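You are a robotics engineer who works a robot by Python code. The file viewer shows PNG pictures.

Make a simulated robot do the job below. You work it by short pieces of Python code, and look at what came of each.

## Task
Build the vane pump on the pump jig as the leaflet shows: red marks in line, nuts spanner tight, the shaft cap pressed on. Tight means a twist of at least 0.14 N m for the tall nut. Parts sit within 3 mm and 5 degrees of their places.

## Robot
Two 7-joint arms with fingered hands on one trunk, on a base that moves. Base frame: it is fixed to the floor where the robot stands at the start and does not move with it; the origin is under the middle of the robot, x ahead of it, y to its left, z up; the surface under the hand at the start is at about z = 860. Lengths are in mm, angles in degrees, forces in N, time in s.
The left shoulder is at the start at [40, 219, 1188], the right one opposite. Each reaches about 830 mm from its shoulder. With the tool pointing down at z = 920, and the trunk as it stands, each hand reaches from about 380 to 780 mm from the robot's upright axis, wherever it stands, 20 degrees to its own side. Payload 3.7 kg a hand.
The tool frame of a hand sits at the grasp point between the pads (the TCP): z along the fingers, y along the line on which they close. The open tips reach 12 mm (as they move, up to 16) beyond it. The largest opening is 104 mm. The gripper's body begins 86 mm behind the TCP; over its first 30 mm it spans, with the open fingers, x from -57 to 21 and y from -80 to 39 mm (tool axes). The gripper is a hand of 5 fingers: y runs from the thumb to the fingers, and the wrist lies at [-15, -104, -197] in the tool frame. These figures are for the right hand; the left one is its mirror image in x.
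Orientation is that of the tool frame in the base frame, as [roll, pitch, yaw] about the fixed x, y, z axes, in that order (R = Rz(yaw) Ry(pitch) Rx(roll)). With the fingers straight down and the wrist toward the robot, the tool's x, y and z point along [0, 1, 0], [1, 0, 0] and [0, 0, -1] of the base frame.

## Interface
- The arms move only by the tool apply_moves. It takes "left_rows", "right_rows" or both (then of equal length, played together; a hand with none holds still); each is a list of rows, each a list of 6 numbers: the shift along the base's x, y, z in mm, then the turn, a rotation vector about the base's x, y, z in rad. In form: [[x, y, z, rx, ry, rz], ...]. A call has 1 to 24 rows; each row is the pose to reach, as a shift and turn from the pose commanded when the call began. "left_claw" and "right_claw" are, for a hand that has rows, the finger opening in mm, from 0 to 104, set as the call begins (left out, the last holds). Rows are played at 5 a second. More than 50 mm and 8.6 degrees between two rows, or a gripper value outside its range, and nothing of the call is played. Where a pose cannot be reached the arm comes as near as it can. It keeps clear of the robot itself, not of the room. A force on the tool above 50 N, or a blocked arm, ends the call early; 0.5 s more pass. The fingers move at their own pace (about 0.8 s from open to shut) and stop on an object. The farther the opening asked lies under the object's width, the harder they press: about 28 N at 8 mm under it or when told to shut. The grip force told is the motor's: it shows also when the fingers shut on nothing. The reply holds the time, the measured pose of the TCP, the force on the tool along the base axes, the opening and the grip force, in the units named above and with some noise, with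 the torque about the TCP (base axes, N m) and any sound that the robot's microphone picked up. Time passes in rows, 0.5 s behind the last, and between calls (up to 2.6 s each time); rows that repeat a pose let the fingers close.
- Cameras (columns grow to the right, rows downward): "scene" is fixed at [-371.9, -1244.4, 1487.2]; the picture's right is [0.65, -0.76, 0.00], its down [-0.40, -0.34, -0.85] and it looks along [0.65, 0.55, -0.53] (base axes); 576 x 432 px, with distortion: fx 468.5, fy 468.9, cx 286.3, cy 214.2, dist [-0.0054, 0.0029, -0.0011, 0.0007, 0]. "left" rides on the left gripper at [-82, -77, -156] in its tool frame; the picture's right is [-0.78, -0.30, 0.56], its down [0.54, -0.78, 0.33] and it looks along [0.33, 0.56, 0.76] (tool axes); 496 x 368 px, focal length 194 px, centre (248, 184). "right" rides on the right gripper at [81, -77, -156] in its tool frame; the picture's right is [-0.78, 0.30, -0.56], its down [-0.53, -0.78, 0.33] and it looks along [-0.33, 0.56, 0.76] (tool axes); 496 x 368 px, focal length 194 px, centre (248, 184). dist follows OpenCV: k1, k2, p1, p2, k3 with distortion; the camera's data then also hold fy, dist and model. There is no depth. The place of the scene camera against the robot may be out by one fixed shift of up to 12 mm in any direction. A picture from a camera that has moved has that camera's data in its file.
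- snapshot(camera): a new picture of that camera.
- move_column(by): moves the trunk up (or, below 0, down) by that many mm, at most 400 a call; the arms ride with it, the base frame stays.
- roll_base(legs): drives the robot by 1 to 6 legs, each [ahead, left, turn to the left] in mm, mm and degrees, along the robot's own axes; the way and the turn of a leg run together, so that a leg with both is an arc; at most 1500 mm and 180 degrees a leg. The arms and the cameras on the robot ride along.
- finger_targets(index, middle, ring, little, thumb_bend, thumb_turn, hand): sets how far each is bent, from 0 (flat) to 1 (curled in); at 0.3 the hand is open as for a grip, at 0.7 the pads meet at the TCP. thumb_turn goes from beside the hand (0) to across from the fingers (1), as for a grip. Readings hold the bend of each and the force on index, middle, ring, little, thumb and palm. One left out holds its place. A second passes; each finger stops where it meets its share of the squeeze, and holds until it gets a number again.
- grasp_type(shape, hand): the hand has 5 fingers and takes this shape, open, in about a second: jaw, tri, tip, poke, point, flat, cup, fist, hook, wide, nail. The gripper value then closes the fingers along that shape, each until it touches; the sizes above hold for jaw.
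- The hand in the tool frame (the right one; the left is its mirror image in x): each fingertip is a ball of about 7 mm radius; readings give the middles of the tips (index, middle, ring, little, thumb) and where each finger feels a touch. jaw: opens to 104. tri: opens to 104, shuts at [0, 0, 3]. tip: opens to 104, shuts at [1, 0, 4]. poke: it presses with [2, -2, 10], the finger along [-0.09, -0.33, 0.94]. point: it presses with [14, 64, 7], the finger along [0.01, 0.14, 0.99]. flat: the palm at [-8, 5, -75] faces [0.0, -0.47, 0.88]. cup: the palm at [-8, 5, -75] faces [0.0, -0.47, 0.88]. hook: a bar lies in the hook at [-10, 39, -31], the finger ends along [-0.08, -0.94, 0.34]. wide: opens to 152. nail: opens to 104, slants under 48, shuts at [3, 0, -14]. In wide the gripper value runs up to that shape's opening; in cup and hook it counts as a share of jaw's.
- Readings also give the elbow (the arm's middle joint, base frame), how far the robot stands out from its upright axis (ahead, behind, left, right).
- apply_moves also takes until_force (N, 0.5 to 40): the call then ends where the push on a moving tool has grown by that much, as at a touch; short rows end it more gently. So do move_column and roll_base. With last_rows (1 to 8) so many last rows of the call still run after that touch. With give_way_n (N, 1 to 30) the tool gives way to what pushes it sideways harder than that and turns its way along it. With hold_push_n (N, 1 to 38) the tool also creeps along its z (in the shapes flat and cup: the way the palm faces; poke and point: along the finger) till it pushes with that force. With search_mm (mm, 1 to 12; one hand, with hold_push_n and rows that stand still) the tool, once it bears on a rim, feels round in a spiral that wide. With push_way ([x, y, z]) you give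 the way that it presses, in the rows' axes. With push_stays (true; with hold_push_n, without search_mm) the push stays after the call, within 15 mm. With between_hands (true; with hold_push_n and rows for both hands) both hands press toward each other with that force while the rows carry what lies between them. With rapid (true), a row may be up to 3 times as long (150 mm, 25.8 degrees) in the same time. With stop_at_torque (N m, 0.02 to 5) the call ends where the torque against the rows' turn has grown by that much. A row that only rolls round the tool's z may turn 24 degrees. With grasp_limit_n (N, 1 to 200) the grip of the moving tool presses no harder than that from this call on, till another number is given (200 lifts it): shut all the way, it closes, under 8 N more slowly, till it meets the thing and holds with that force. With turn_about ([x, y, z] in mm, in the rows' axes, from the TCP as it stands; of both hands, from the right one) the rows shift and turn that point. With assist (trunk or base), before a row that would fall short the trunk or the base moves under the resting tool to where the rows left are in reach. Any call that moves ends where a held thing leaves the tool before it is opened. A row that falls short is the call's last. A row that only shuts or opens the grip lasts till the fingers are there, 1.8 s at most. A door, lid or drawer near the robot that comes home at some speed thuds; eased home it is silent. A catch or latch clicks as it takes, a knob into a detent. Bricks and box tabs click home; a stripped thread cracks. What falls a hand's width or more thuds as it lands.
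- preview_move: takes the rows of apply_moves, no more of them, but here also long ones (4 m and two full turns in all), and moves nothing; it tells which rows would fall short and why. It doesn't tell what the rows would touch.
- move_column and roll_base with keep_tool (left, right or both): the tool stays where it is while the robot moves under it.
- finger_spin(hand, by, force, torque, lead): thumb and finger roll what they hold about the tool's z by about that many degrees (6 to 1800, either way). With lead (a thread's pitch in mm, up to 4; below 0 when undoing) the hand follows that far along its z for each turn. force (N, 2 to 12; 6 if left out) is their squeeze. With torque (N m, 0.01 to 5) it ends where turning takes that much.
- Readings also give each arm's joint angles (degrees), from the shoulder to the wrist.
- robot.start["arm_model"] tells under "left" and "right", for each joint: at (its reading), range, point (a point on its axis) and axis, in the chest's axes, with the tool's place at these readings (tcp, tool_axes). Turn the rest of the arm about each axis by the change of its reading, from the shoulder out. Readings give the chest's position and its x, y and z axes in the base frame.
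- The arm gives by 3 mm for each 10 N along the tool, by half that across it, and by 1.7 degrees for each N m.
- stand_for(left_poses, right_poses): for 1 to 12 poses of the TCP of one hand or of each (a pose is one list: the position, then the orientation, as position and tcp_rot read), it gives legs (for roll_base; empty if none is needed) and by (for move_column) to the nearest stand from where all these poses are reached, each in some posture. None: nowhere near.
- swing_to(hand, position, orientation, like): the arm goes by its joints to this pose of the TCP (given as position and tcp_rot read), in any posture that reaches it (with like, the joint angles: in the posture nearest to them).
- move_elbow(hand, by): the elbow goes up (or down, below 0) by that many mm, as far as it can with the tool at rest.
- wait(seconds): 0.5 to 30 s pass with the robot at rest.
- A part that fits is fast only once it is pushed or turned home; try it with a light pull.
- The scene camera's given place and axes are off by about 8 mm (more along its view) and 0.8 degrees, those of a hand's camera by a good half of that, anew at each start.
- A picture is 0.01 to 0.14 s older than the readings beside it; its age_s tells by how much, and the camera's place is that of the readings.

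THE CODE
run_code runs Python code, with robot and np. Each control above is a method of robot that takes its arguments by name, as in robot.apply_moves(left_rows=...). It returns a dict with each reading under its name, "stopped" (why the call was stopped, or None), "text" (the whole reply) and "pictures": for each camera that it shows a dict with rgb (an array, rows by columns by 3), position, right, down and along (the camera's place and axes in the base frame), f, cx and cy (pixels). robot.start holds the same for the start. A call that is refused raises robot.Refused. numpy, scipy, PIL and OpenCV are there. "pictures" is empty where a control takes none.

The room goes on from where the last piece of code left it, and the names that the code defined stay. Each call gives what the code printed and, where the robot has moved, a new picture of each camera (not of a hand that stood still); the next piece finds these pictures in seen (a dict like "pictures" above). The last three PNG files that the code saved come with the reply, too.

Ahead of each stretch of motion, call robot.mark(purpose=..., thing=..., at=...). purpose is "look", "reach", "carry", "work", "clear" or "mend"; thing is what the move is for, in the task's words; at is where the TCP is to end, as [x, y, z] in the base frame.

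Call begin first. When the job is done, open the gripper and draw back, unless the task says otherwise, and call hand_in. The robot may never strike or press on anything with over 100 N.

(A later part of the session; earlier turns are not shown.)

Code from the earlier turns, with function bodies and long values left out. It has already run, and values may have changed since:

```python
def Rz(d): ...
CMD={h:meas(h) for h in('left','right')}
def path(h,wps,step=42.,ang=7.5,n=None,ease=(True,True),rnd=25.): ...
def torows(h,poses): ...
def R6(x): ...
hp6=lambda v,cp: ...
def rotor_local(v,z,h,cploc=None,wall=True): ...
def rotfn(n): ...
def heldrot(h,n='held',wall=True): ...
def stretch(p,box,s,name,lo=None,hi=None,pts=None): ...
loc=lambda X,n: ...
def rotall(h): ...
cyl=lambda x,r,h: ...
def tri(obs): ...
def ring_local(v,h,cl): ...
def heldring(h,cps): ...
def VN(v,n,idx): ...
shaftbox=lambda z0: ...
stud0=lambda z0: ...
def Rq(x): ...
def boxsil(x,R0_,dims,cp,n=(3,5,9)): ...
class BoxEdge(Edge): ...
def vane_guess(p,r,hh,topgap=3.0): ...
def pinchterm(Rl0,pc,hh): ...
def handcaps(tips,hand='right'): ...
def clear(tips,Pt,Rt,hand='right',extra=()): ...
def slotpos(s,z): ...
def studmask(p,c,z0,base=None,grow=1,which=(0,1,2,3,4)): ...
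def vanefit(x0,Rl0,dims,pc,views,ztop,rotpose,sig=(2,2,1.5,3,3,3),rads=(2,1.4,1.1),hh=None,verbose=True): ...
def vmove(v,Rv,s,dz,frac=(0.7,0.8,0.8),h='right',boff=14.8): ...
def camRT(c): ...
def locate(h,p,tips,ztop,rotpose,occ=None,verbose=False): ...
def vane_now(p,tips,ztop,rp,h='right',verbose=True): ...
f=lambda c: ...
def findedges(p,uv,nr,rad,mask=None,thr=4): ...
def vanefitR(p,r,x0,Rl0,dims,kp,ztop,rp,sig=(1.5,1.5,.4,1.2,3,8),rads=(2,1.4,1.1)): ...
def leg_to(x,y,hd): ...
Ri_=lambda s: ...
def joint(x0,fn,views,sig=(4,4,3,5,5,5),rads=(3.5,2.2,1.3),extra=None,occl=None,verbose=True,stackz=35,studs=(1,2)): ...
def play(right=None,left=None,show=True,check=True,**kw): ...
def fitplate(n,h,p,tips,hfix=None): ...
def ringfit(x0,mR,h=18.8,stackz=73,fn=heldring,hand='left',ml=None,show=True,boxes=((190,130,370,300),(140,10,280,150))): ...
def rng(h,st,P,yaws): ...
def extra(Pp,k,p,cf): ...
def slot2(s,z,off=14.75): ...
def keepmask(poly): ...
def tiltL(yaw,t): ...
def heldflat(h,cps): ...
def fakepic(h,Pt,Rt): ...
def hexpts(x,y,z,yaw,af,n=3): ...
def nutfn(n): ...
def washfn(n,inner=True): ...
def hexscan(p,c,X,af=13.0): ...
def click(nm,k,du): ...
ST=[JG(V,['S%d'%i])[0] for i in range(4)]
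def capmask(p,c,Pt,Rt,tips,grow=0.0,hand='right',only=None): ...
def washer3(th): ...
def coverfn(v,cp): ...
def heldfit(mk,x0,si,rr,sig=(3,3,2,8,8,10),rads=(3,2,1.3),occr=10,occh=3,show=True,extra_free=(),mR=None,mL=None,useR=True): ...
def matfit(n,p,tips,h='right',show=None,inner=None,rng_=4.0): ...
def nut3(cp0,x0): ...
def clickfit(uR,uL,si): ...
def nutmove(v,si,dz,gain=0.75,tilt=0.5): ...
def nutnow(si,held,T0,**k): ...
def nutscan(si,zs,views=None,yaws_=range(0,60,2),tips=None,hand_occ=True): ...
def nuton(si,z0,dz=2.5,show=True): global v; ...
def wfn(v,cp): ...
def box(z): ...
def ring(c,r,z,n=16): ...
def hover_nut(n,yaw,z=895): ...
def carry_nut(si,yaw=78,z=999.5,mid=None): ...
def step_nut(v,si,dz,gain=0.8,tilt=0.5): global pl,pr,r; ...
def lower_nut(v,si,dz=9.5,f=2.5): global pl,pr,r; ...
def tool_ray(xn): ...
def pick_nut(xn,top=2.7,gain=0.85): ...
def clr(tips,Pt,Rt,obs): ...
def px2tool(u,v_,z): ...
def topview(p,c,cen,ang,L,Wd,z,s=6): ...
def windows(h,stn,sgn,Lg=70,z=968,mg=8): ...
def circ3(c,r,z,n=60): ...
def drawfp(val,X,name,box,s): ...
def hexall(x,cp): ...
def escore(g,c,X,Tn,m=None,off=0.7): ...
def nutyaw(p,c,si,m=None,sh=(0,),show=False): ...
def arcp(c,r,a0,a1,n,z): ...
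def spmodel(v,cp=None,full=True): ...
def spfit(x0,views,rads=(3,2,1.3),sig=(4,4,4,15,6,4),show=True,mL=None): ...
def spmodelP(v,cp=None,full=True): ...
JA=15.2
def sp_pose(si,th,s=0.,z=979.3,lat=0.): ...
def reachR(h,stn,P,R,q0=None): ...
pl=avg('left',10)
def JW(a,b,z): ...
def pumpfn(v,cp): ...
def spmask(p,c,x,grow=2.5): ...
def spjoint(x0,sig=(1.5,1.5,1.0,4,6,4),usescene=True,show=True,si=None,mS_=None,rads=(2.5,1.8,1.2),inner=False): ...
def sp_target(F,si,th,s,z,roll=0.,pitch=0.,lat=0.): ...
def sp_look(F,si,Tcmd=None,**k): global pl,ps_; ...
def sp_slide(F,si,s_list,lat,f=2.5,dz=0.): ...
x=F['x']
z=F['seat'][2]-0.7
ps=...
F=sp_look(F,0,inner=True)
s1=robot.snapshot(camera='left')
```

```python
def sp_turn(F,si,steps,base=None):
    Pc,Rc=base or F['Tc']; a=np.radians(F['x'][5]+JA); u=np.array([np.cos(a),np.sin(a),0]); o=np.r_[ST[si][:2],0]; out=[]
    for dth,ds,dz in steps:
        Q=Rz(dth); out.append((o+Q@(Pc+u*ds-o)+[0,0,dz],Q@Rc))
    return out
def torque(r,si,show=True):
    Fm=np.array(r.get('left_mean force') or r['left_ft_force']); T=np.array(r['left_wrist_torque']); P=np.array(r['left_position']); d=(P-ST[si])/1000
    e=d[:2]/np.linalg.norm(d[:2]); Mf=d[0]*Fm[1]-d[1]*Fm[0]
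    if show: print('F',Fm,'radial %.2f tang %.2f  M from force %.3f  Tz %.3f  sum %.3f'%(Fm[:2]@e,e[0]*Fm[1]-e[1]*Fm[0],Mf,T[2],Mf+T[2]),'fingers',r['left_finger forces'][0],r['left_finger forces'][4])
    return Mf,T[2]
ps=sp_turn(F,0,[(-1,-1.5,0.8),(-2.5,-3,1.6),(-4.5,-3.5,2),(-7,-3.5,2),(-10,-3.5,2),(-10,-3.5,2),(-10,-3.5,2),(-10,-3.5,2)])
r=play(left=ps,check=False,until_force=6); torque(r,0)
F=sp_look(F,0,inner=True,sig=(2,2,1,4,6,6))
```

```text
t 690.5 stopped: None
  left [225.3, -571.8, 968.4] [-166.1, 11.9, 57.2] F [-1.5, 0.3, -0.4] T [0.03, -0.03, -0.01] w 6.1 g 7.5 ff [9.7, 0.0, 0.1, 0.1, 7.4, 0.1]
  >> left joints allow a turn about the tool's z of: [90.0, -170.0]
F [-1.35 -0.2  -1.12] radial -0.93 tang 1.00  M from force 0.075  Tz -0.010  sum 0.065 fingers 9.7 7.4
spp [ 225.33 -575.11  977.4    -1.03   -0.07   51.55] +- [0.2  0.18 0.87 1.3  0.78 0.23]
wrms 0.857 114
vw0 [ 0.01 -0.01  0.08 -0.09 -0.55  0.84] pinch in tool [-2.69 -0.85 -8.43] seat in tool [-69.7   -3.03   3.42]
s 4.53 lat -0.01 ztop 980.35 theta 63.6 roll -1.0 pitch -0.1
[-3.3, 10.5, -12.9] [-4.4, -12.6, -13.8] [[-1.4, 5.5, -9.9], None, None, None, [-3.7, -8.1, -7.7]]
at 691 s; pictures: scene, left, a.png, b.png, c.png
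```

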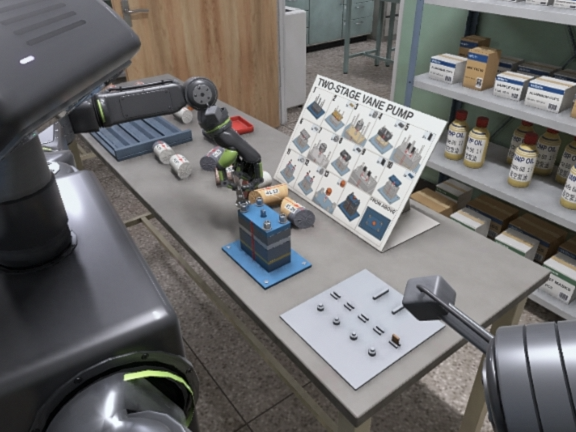

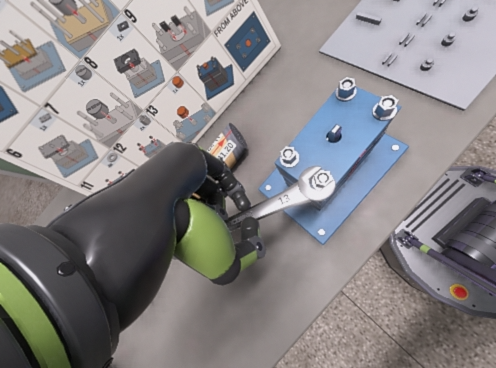

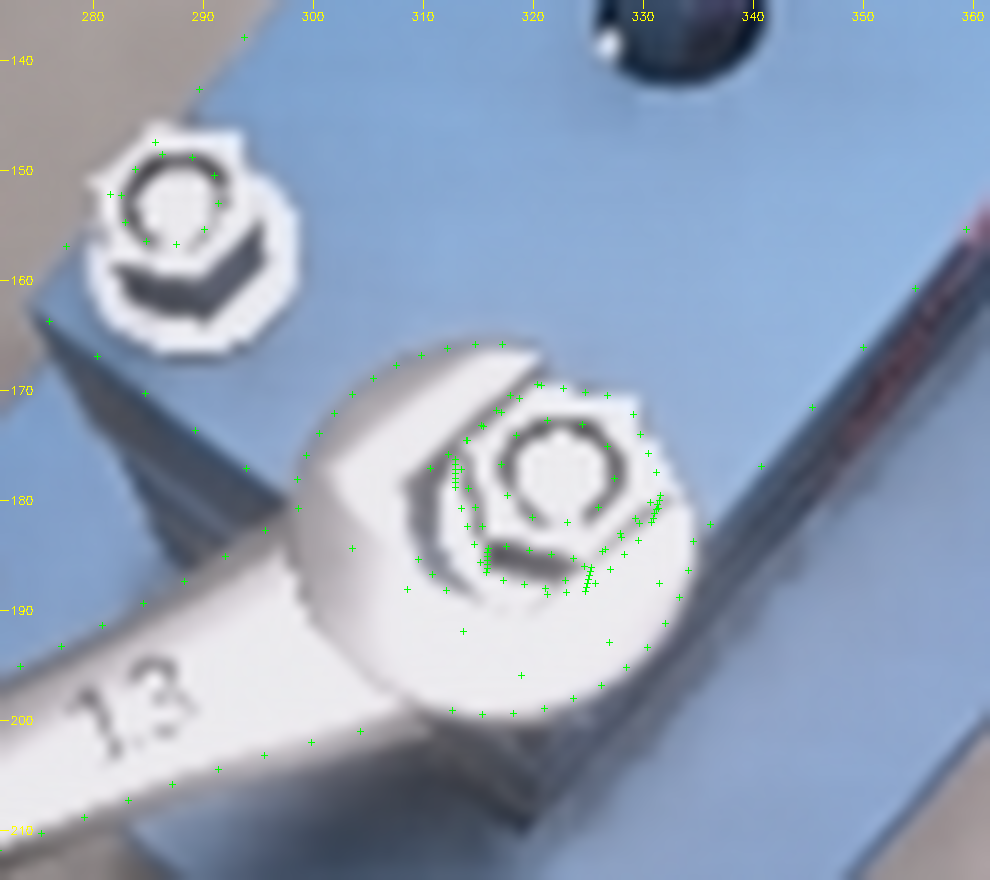

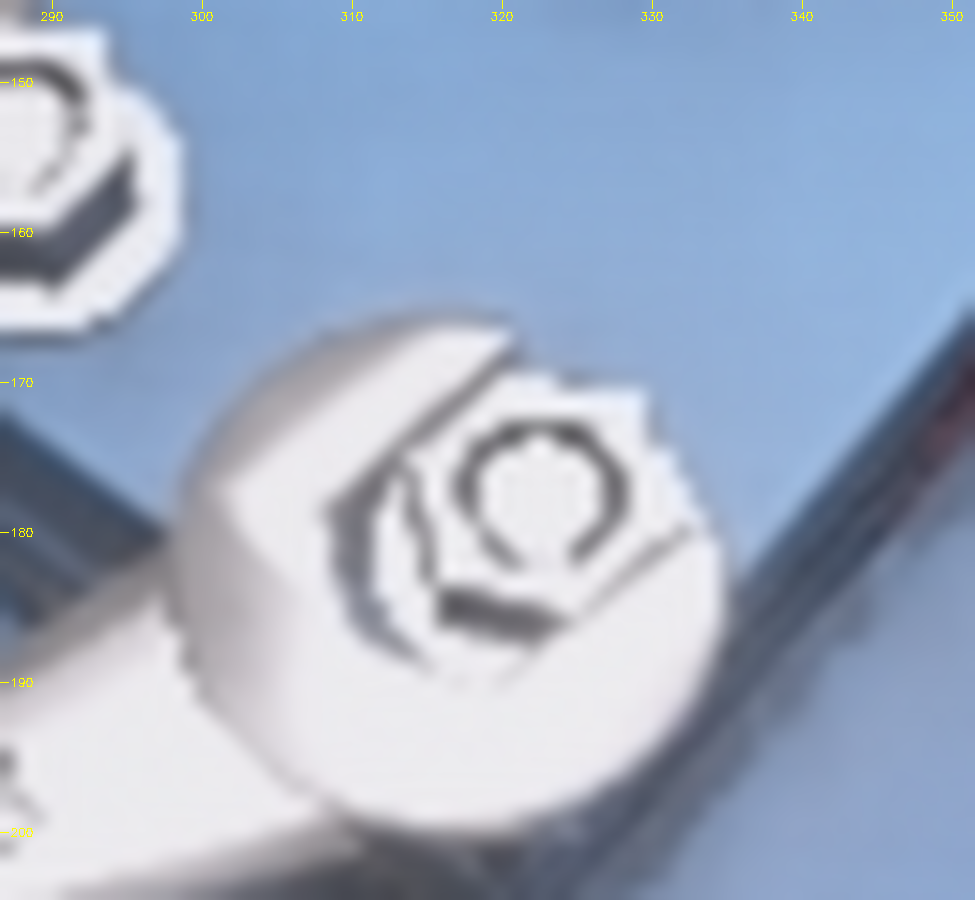

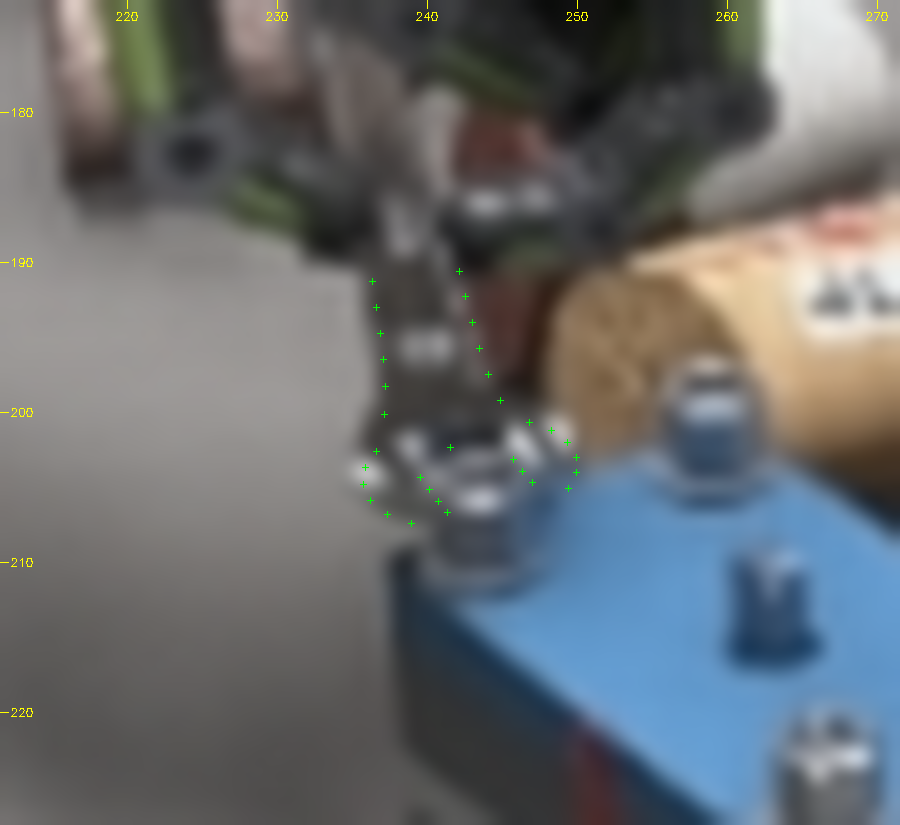

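```python
ps=sp_turn(F,0,[(-2,-0.5,0),(-4,-1,0),(-6,-1,0),(-8,-1,0),(-10,-1,0),(-10,-1,0),(-10,-1,0),(-10,-1,0)])
r=play(left=ps,check=False,until_force=2.6); torque(r,0)
F=sp_look(F,0,inner=True,sig=(2,2,1,4,6,6))
```

```text
t 692.3 stopped: None
  left [235.9, -582.3, 970.2] [-166.1, 12.0, 47.2] F [-2.3, 0.9, -1.1] T [0.0, -0.01, 0.02] w 6.0 g 8.4 ff [8.5, 0.1, 0.0, 0.0, 7.7, 0.1]
  >> left joints allow a turn about the tool's z of: [80.0, -170.0]
F [-2.24  0.48 -0.57] radial -1.28 tang 1.90  M from force 0.141  Tz 0.020  sum 0.161 fingers 8.5 7.7
spp [ 235.12 -583.37  978.42   -2.05   -0.96   41.65] +- [0.17 0.16 0.71 1.38 0.69 0.2 ]
wrms 0.882 112
vw0 [ 0.06 -0.04  0.02 -1.21 -1.6   1.25] pinch in tool [ -2.62  -2.29 -10.23] seat in tool [-69.4   -4.08   2.94]
s 4.66 lat -0.30 ztop 980.34 theta 53.7 roll -2.1 pitch -1.0
[-3.4, 8.5, -13.2] [-3.2, -13.9, -13.3] [[-2.0, 5.3, -9.9], None, None, None, [-4.2, -7.8, -7.5]]
at 692 s; pictures: scene, left, a.png, b.png, c.png
```

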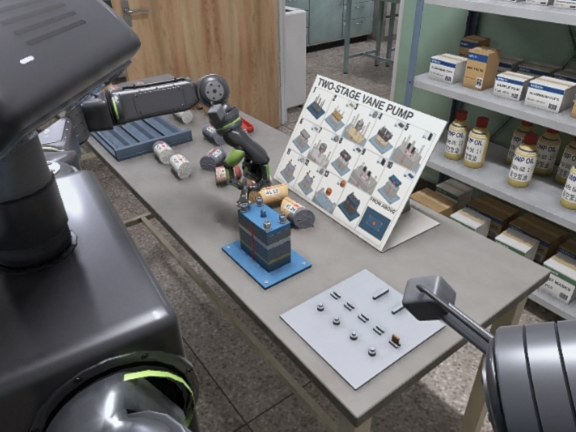

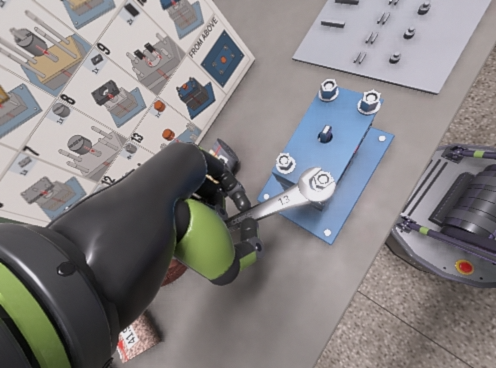

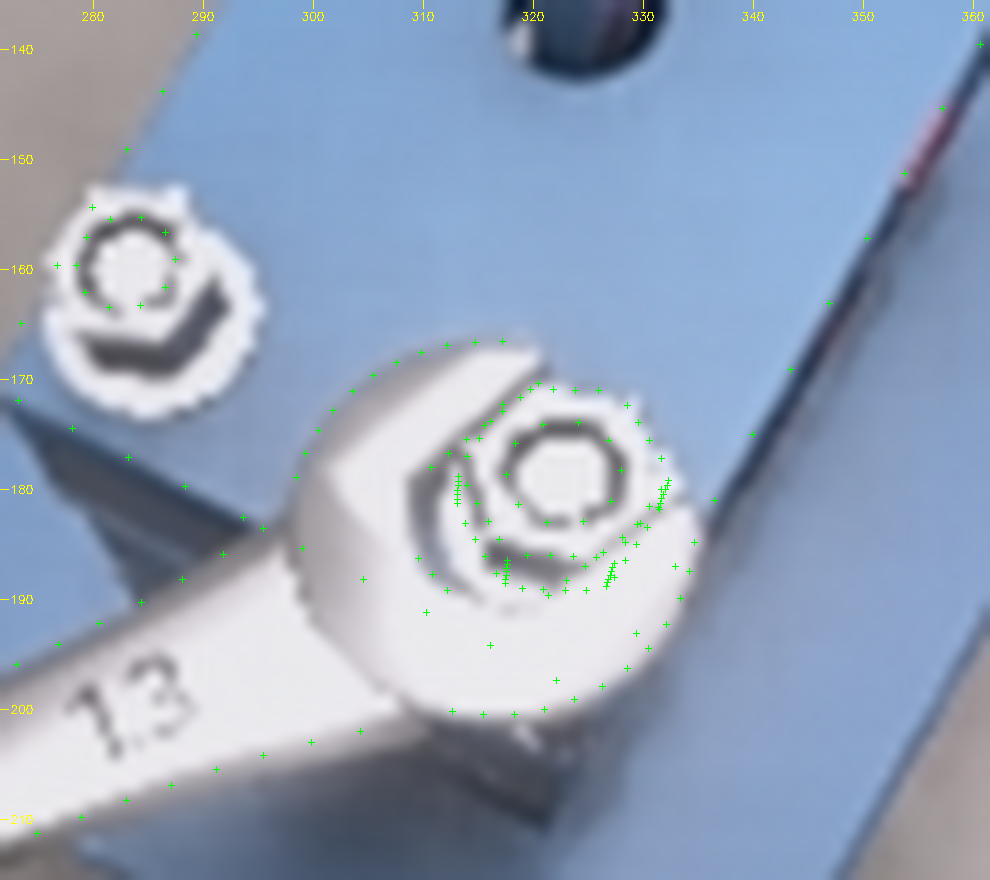

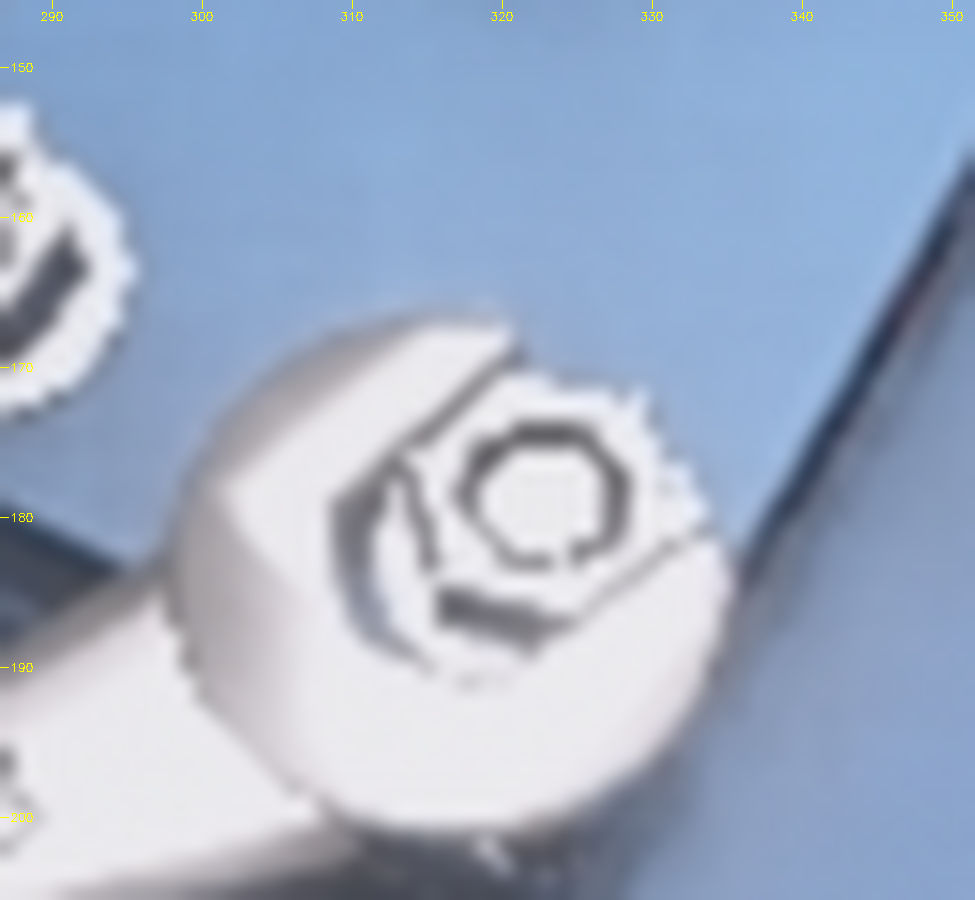

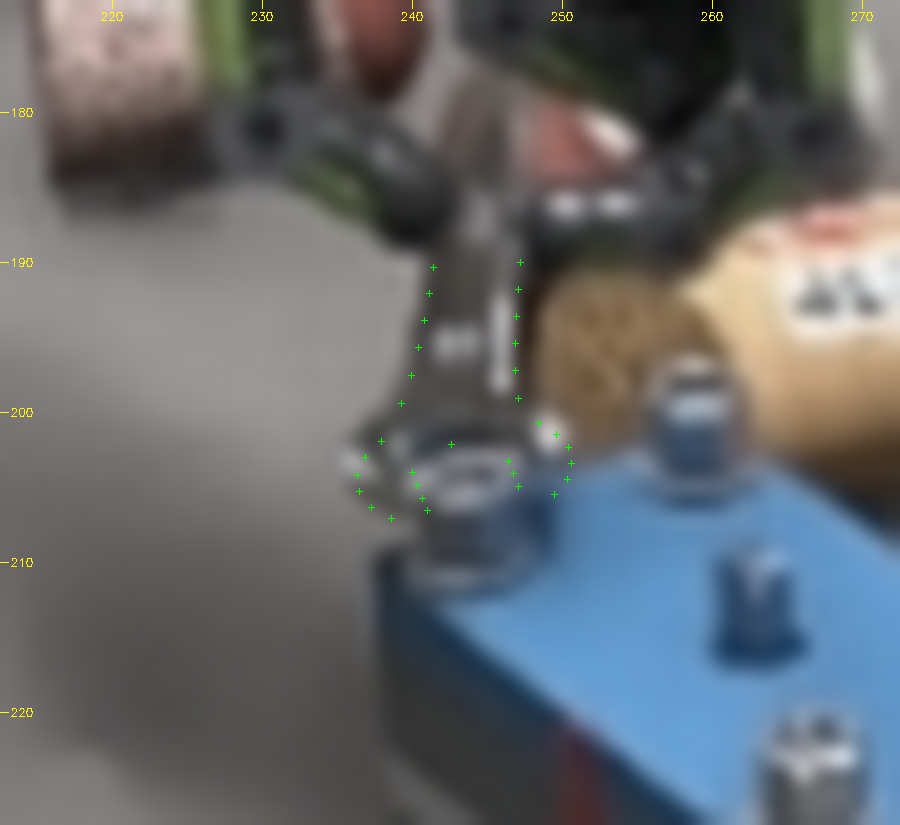

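```python
ps=sp_turn(F,0,[(-2.5,-0.4,0),(-5,-0.8,0),(-7.5,-0.8,0),(-9.5,-0.8,0),(-11,-0.8,0)]+[(-11,-0.8,0)]*3)
r=play(left=ps,check=False,until_force=2.4); torque(r,0)
F=sp_look(F,0,inner=True,sig=(2,2,1,4,6,6))
```

```text
t 693.8 stopped: stopped in row 5 (left hand): the force on the tool changed by as much as was asked; the commanded pose now lies on the row's line, as far along as the tool got
  left [240.8, -589.0, 969.7] [-166.1, 12.1, 40.7] F [-0.3, 1.0, -0.6] T [-0.07, -0.03, -0.01] w 5.7 g 8.4 ff [8.5, 0.0, 0.0, 0.1, 6.9, 0.0]
  >> left joints allow a turn about the tool's z of: [70.0, -180.0] | stopped in row 5 (left hand): the force on the tool changed by as much as was asked; the commanded pose now lies on the row's line, as far along as the tool got
F [-0.3  1.  -0.6] radial 0.37 tang 0.98  M from force 0.072  Tz -0.010  sum 0.062 fingers 8.5 6.9
spp [ 240.8  -590.33  979.5    -8.2    -2.84   34.26] +- [0.18 0.16 0.67 1.69 0.69 0.19]
wrms 0.788 101
vw0 [ 0.06 -0.07 -0.04  0.18 -1.19  1.13] pinch in tool [ -2.34  -2.19 -10.58] seat in tool [-68.62  -4.69   4.82]
s 4.61 lat 0.23 ztop 979.36 theta 46.3 roll -8.2 pitch -2.8
[-3.4, 8.5, -13.2] [-2.3, -13.0, -14.1] [[-1.6, 5.3, -9.5], None, None, None, [-4.3, -7.9, -6.6]]
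at 694 s; pictures: scene, left, a.png, b.png, c.png
```

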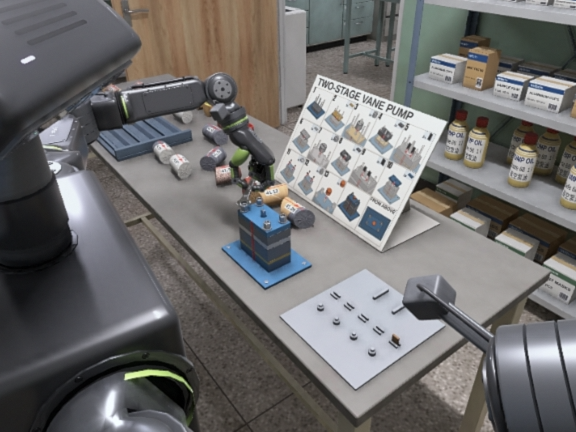

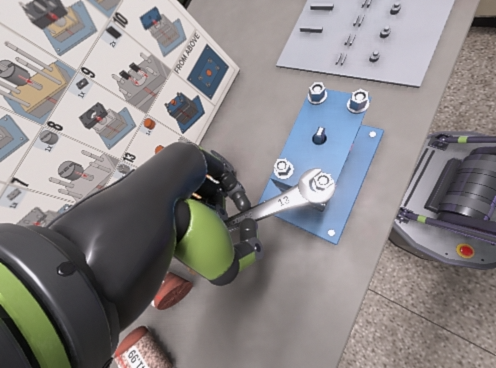

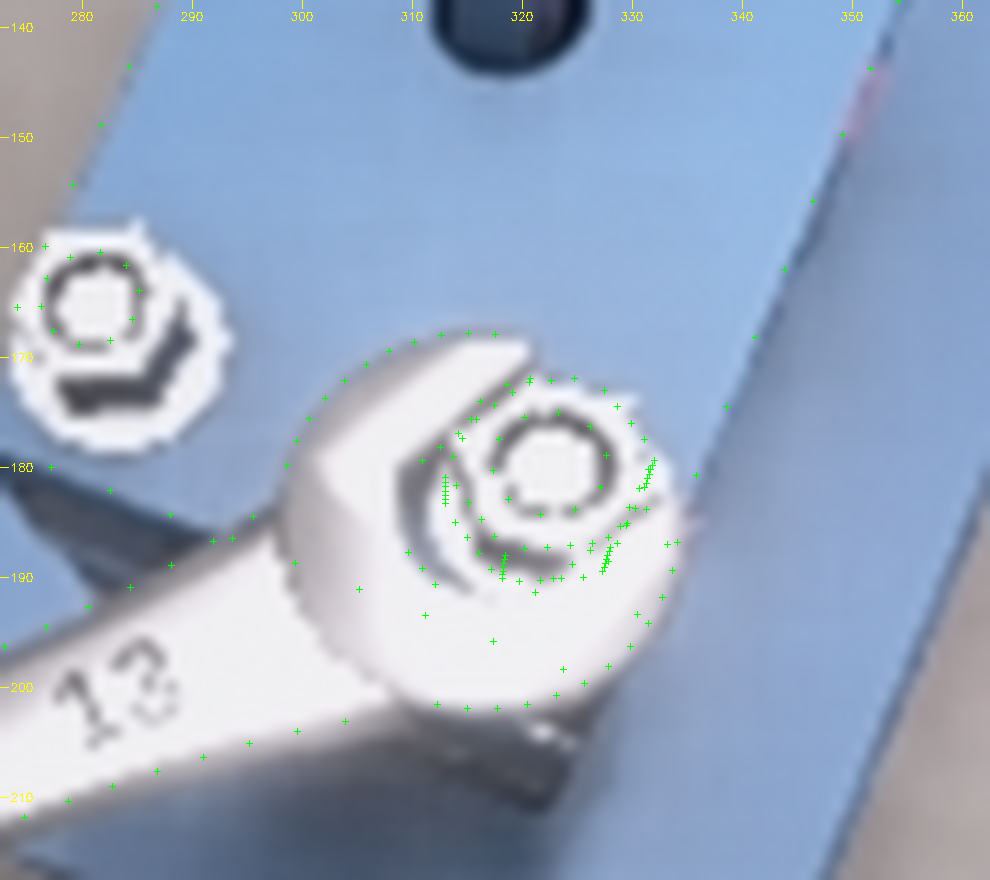

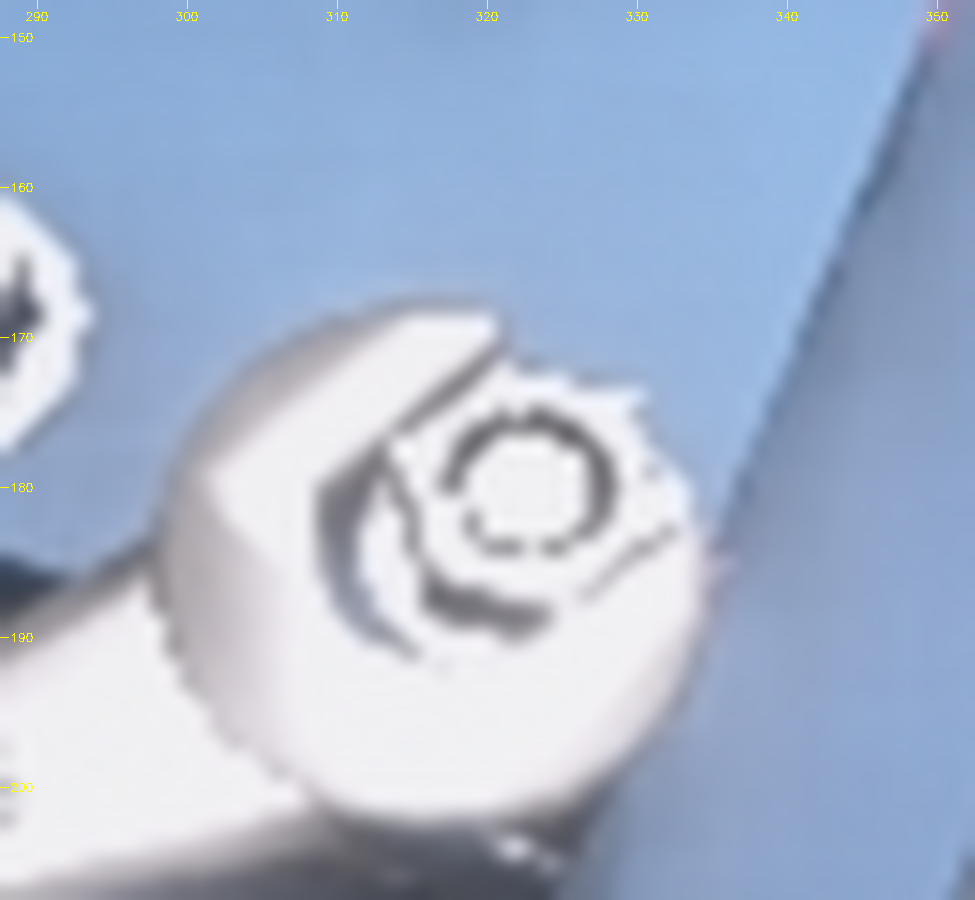

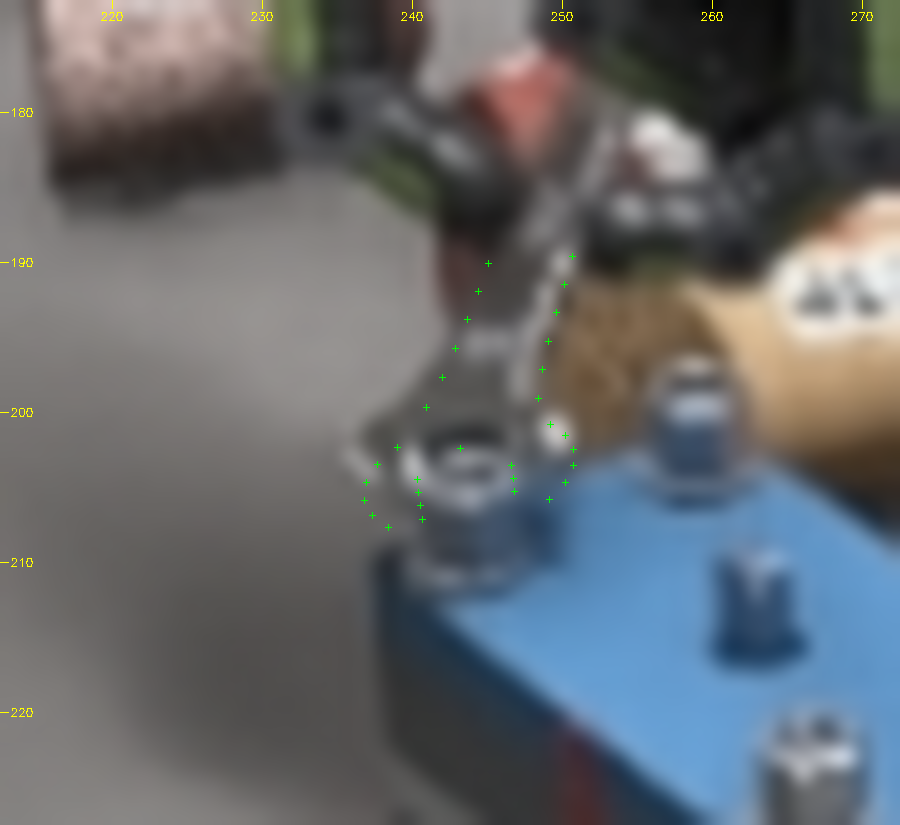

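```python
def sp_off(F,si,back=2.5,f=3.5,jaw=16.5):
    Pc,Rc=F['Tc']; o=np.r_[ST[si][:2],0]; Q=Rz(back); a=np.radians(F['x'][5]+back+jaw); u=np.array([np.cos(a),np.sin(a),0]); P1=o+Q@(Pc-o)
    ps=[(P1+u*ds,Q@Rc) for ds in (0,1.5,4,7.5,11,13.5,13.5,13.5)]
    return play(left=ps,check=False,until_force=f)
robot.mark(purpose='clear',thing='tall nut (with the spanner)',at=[float(x) for x in sp_pose(0,49,s=18)[0]])
r=sp_off(F,0); torque(r,0)
F['x'][3]=0
F=sp_look(F,0,sig=(2,2,1,1.5,6,6))
b,prof=nutyaw(pl,F['c'],0,m=spmask(pl,F['c'],F['x'],1),sh=(-0.4,0,0.4)); print('nut0',b)
for i in (1,2,3): print(i,nutyaw(pl,F['c'],i,sh=(-0.8,-0.4,0,0.4,0.8))[0])
```

```text
t 695.6 stopped: None
  left [246.5, -576.1, 969.1] [-166.1, 12.2, 42.9] F [-0.3, 0.1, -0.8] T [-0.02, -0.01, 0.02] w 5.7 g 7.6 ff [8.0, 0.0, 0.0, 0.1, 6.5, 0.1]
  >> left joints allow a turn about the tool's z of: [70.0, -170.0]
F [-0.02 -0.17 -0.11] radial -0.13 tang -0.11  M from force -0.010  Tz 0.020  sum 0.010 fingers 8.0 6.5
spp [ 247.24 -577.02  980.85    1.12   -1.6    36.35] +- [0.17 0.15 0.65 0.96 0.68 0.19]
wrms 0.834 123
vw0 [ 0.17 -0.03 -0.04  0.15  0.24  0.26] pinch in tool [ -2.16  -2.1  -11.11] seat in tool [-68.66  -4.74   3.27]
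s 18.35 lat 0.66 ztop 981.91 theta 48.4 roll 1.1 pitch -1.6
[-3.4, 8.5, -13.2] [-2.3, -13.0, -14.1] [[-3.0, 4.6, -9.3], None, None, None, [-2.7, -7.4, -6.7]]
nut0 (np.float64(9.078883579799108), 26, 0, 0.4)
1 (np.float64(9.967857360839844), 58, -0.4, 0.4)
2 (np.float64(9.338252067565918), 32, 0, 0)
3 (np.float64(9.835811614990234), 42, -0.4, 0.4)
at 696 s; pictures: scene, left, a.png, b.png, c.png
```

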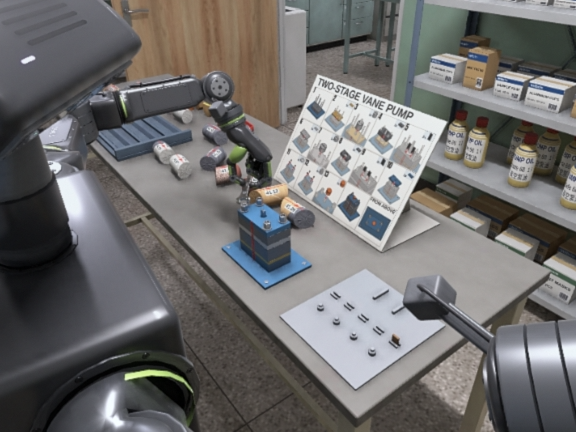

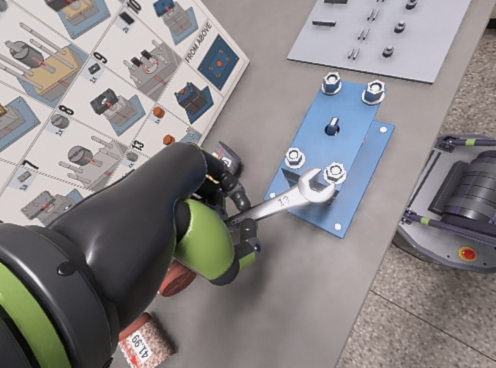

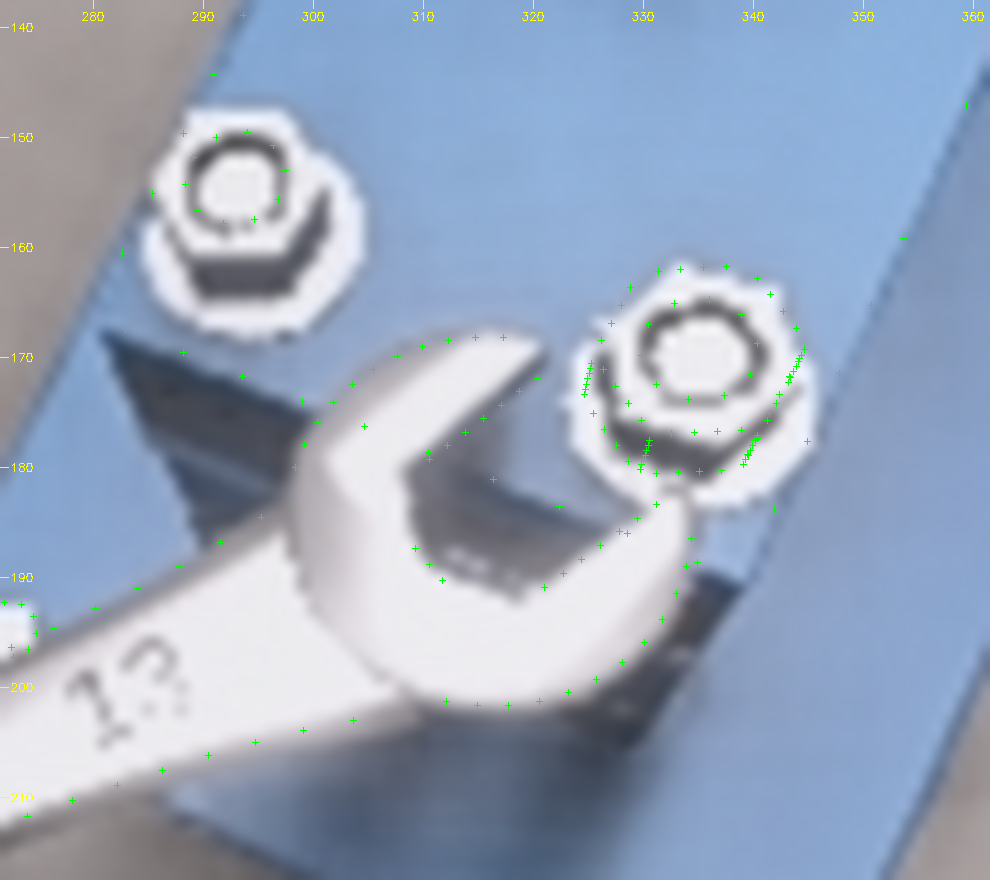

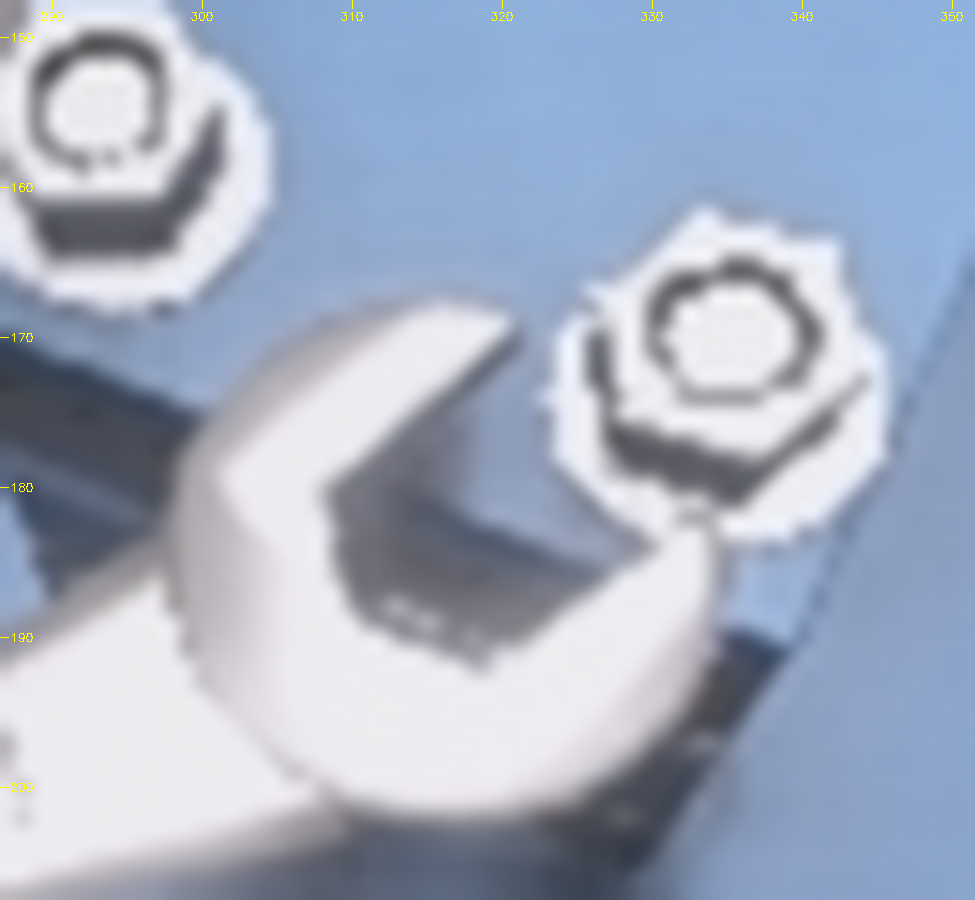

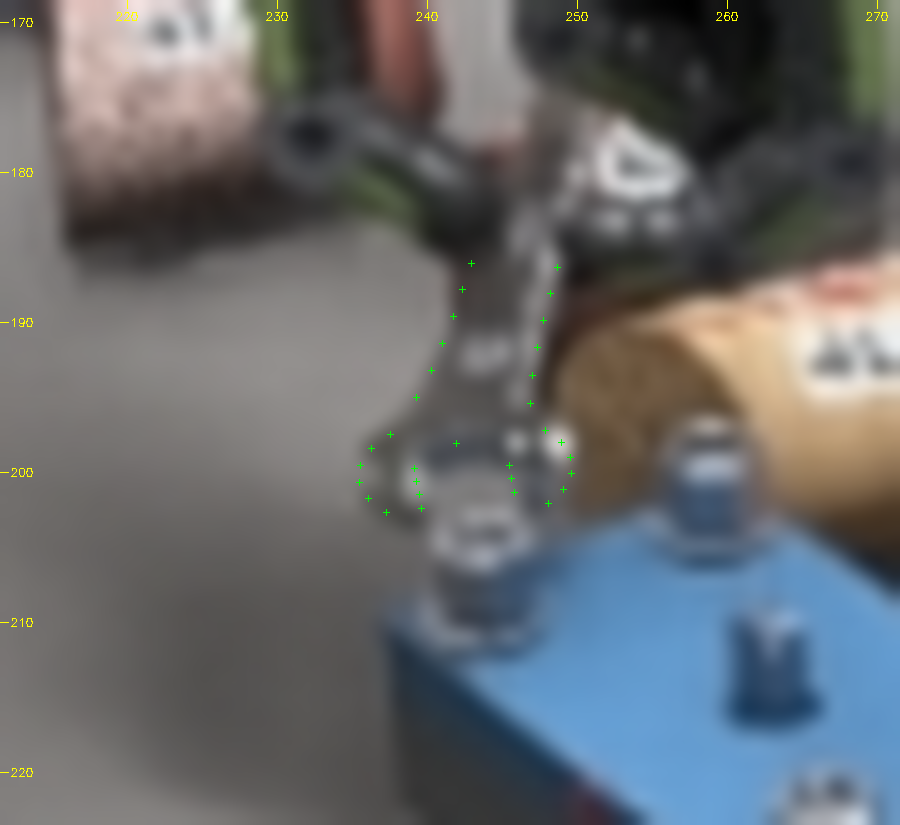

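```python
NY={0:26,1:56,2:33,3:42}; JA=17.5
def sp_carry(F,si,th,s=20,z=981.5,ztr=1000,step=30):
    x=F['x']; Pc,Rc=F['Tc']; CMD['left']=F['Tc']; kw=dict(roll=x[3],pitch=-0.5)
    P1,R1=sp_target(F,si,th,s,z,**kw); up=Pc+[0,0,ztr-F['seat'][2]]; P2=P1+[0,0,ztr-z]
    ps=path('left',[(up,None),(P2,R1),(P1,R1)],rnd=6,step=step,ang=6)
    hp=Rc.T@(F['seat']-Pc)
    print([(int(loc(p_+R_@hp,'jig')[0]),int(loc(p_+R_@hp,'jig')[1]),int((p_+R_@hp)[2])) for p_,R_ in ps])
    robot.mark(purpose='carry',thing='spanner',at=[float(k) for k in P1])
    return ps
F['x'][3]=0
ps=sp_carry(F,2,-3.5)
print(robot.preview_move(left_rows=torows('left',ps))['text'])
```

```text
[(-11, 57, 994), (-9, 49, 999), (-5, 38, 999), (-1, 27, 999), (2, 16, 999), (8, 6, 999), (13, -3, 1000), (20, -13, 1000), (27, -22, 1000), (35, -32, 1000), (38, -36, 990), (38, -36, 981)]
every row is in reach
left fingertips at the last pose, as now bent (base frame): [[286.0, -747.0, 979.0], [308.0, -751.0, 1021.0], [325.0, -754.0, 1026.0], [338.0, -755.0, 1028.0], [291.0, -727.0, 985.0]]
at 696 s; pictures: scene
```

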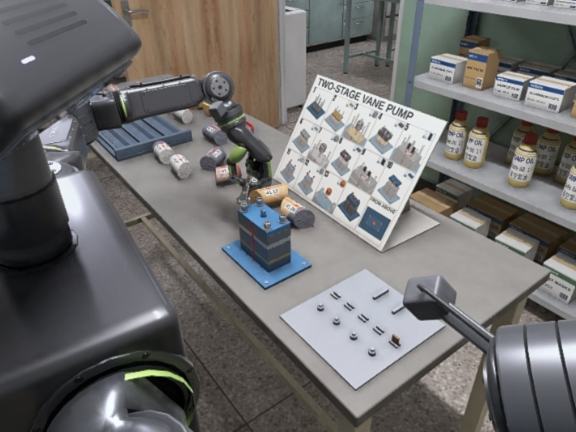

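```python
ps=sp_carry(F,2,-3.5,s=20,z=984,ztr=1004)
r=play(left=ps)
F=sp_look(F,2,sig=(2,2,1,1.5,6,6))
print(nutyaw(pl,F['c'],2,m=spmask(pl,F['c'],F['x'],1),sh=(-0.4,0,0.4))[0])
```

```text
[(-11, 57, 994), (-9, 50, 1003), (-6, 39, 1003), (-1, 27, 1003), (2, 17, 1003), (7, 6, 1003), (13, -3, 1004), (20, -13, 1004), (27, -23, 1004), (35, -32, 1004), (38, -36, 992), (38, -36, 984)]
t 699.2 stopped: None
  left [288.1, -734.7, 970.4] [-165.8, 13.0, -8.7] F [-0.4, 0.1, -0.5] T [-0.01, -0.01, 0.0] w 5.7 g 7.9 ff [8.1, 0.0, 0.0, 0.0, 6.7, 0.0]
  >> left joints allow a turn about the tool's z of: [30.0, -210.0]
spp [ 287.64 -735.57  983.48    4.18   -1.86  -15.06] +- [0.13 0.17 0.42 0.75 0.42 0.17]
wrms 0.795 115
vw0 [ 0.13  0.01  0.11 -0.41  0.17  0.85] pinch in tool [ -2.36  -2.84 -12.45] seat in tool [-68.61  -4.46   3.16]
s 18.76 lat 1.34 ztop 984.14 theta -3.0 roll 4.2 pitch -1.9
[-3.4, 8.5, -13.2] [-2.3, -13.0, -14.1] [[-2.0, 3.6, -10.9], None, None, None, [-2.7, -7.9, -6.9]]
(np.float64(8.827587890625), 0, 0.4, 0.4)
at 699 s; pictures: scene, left, a.png, b.png, c.png
```

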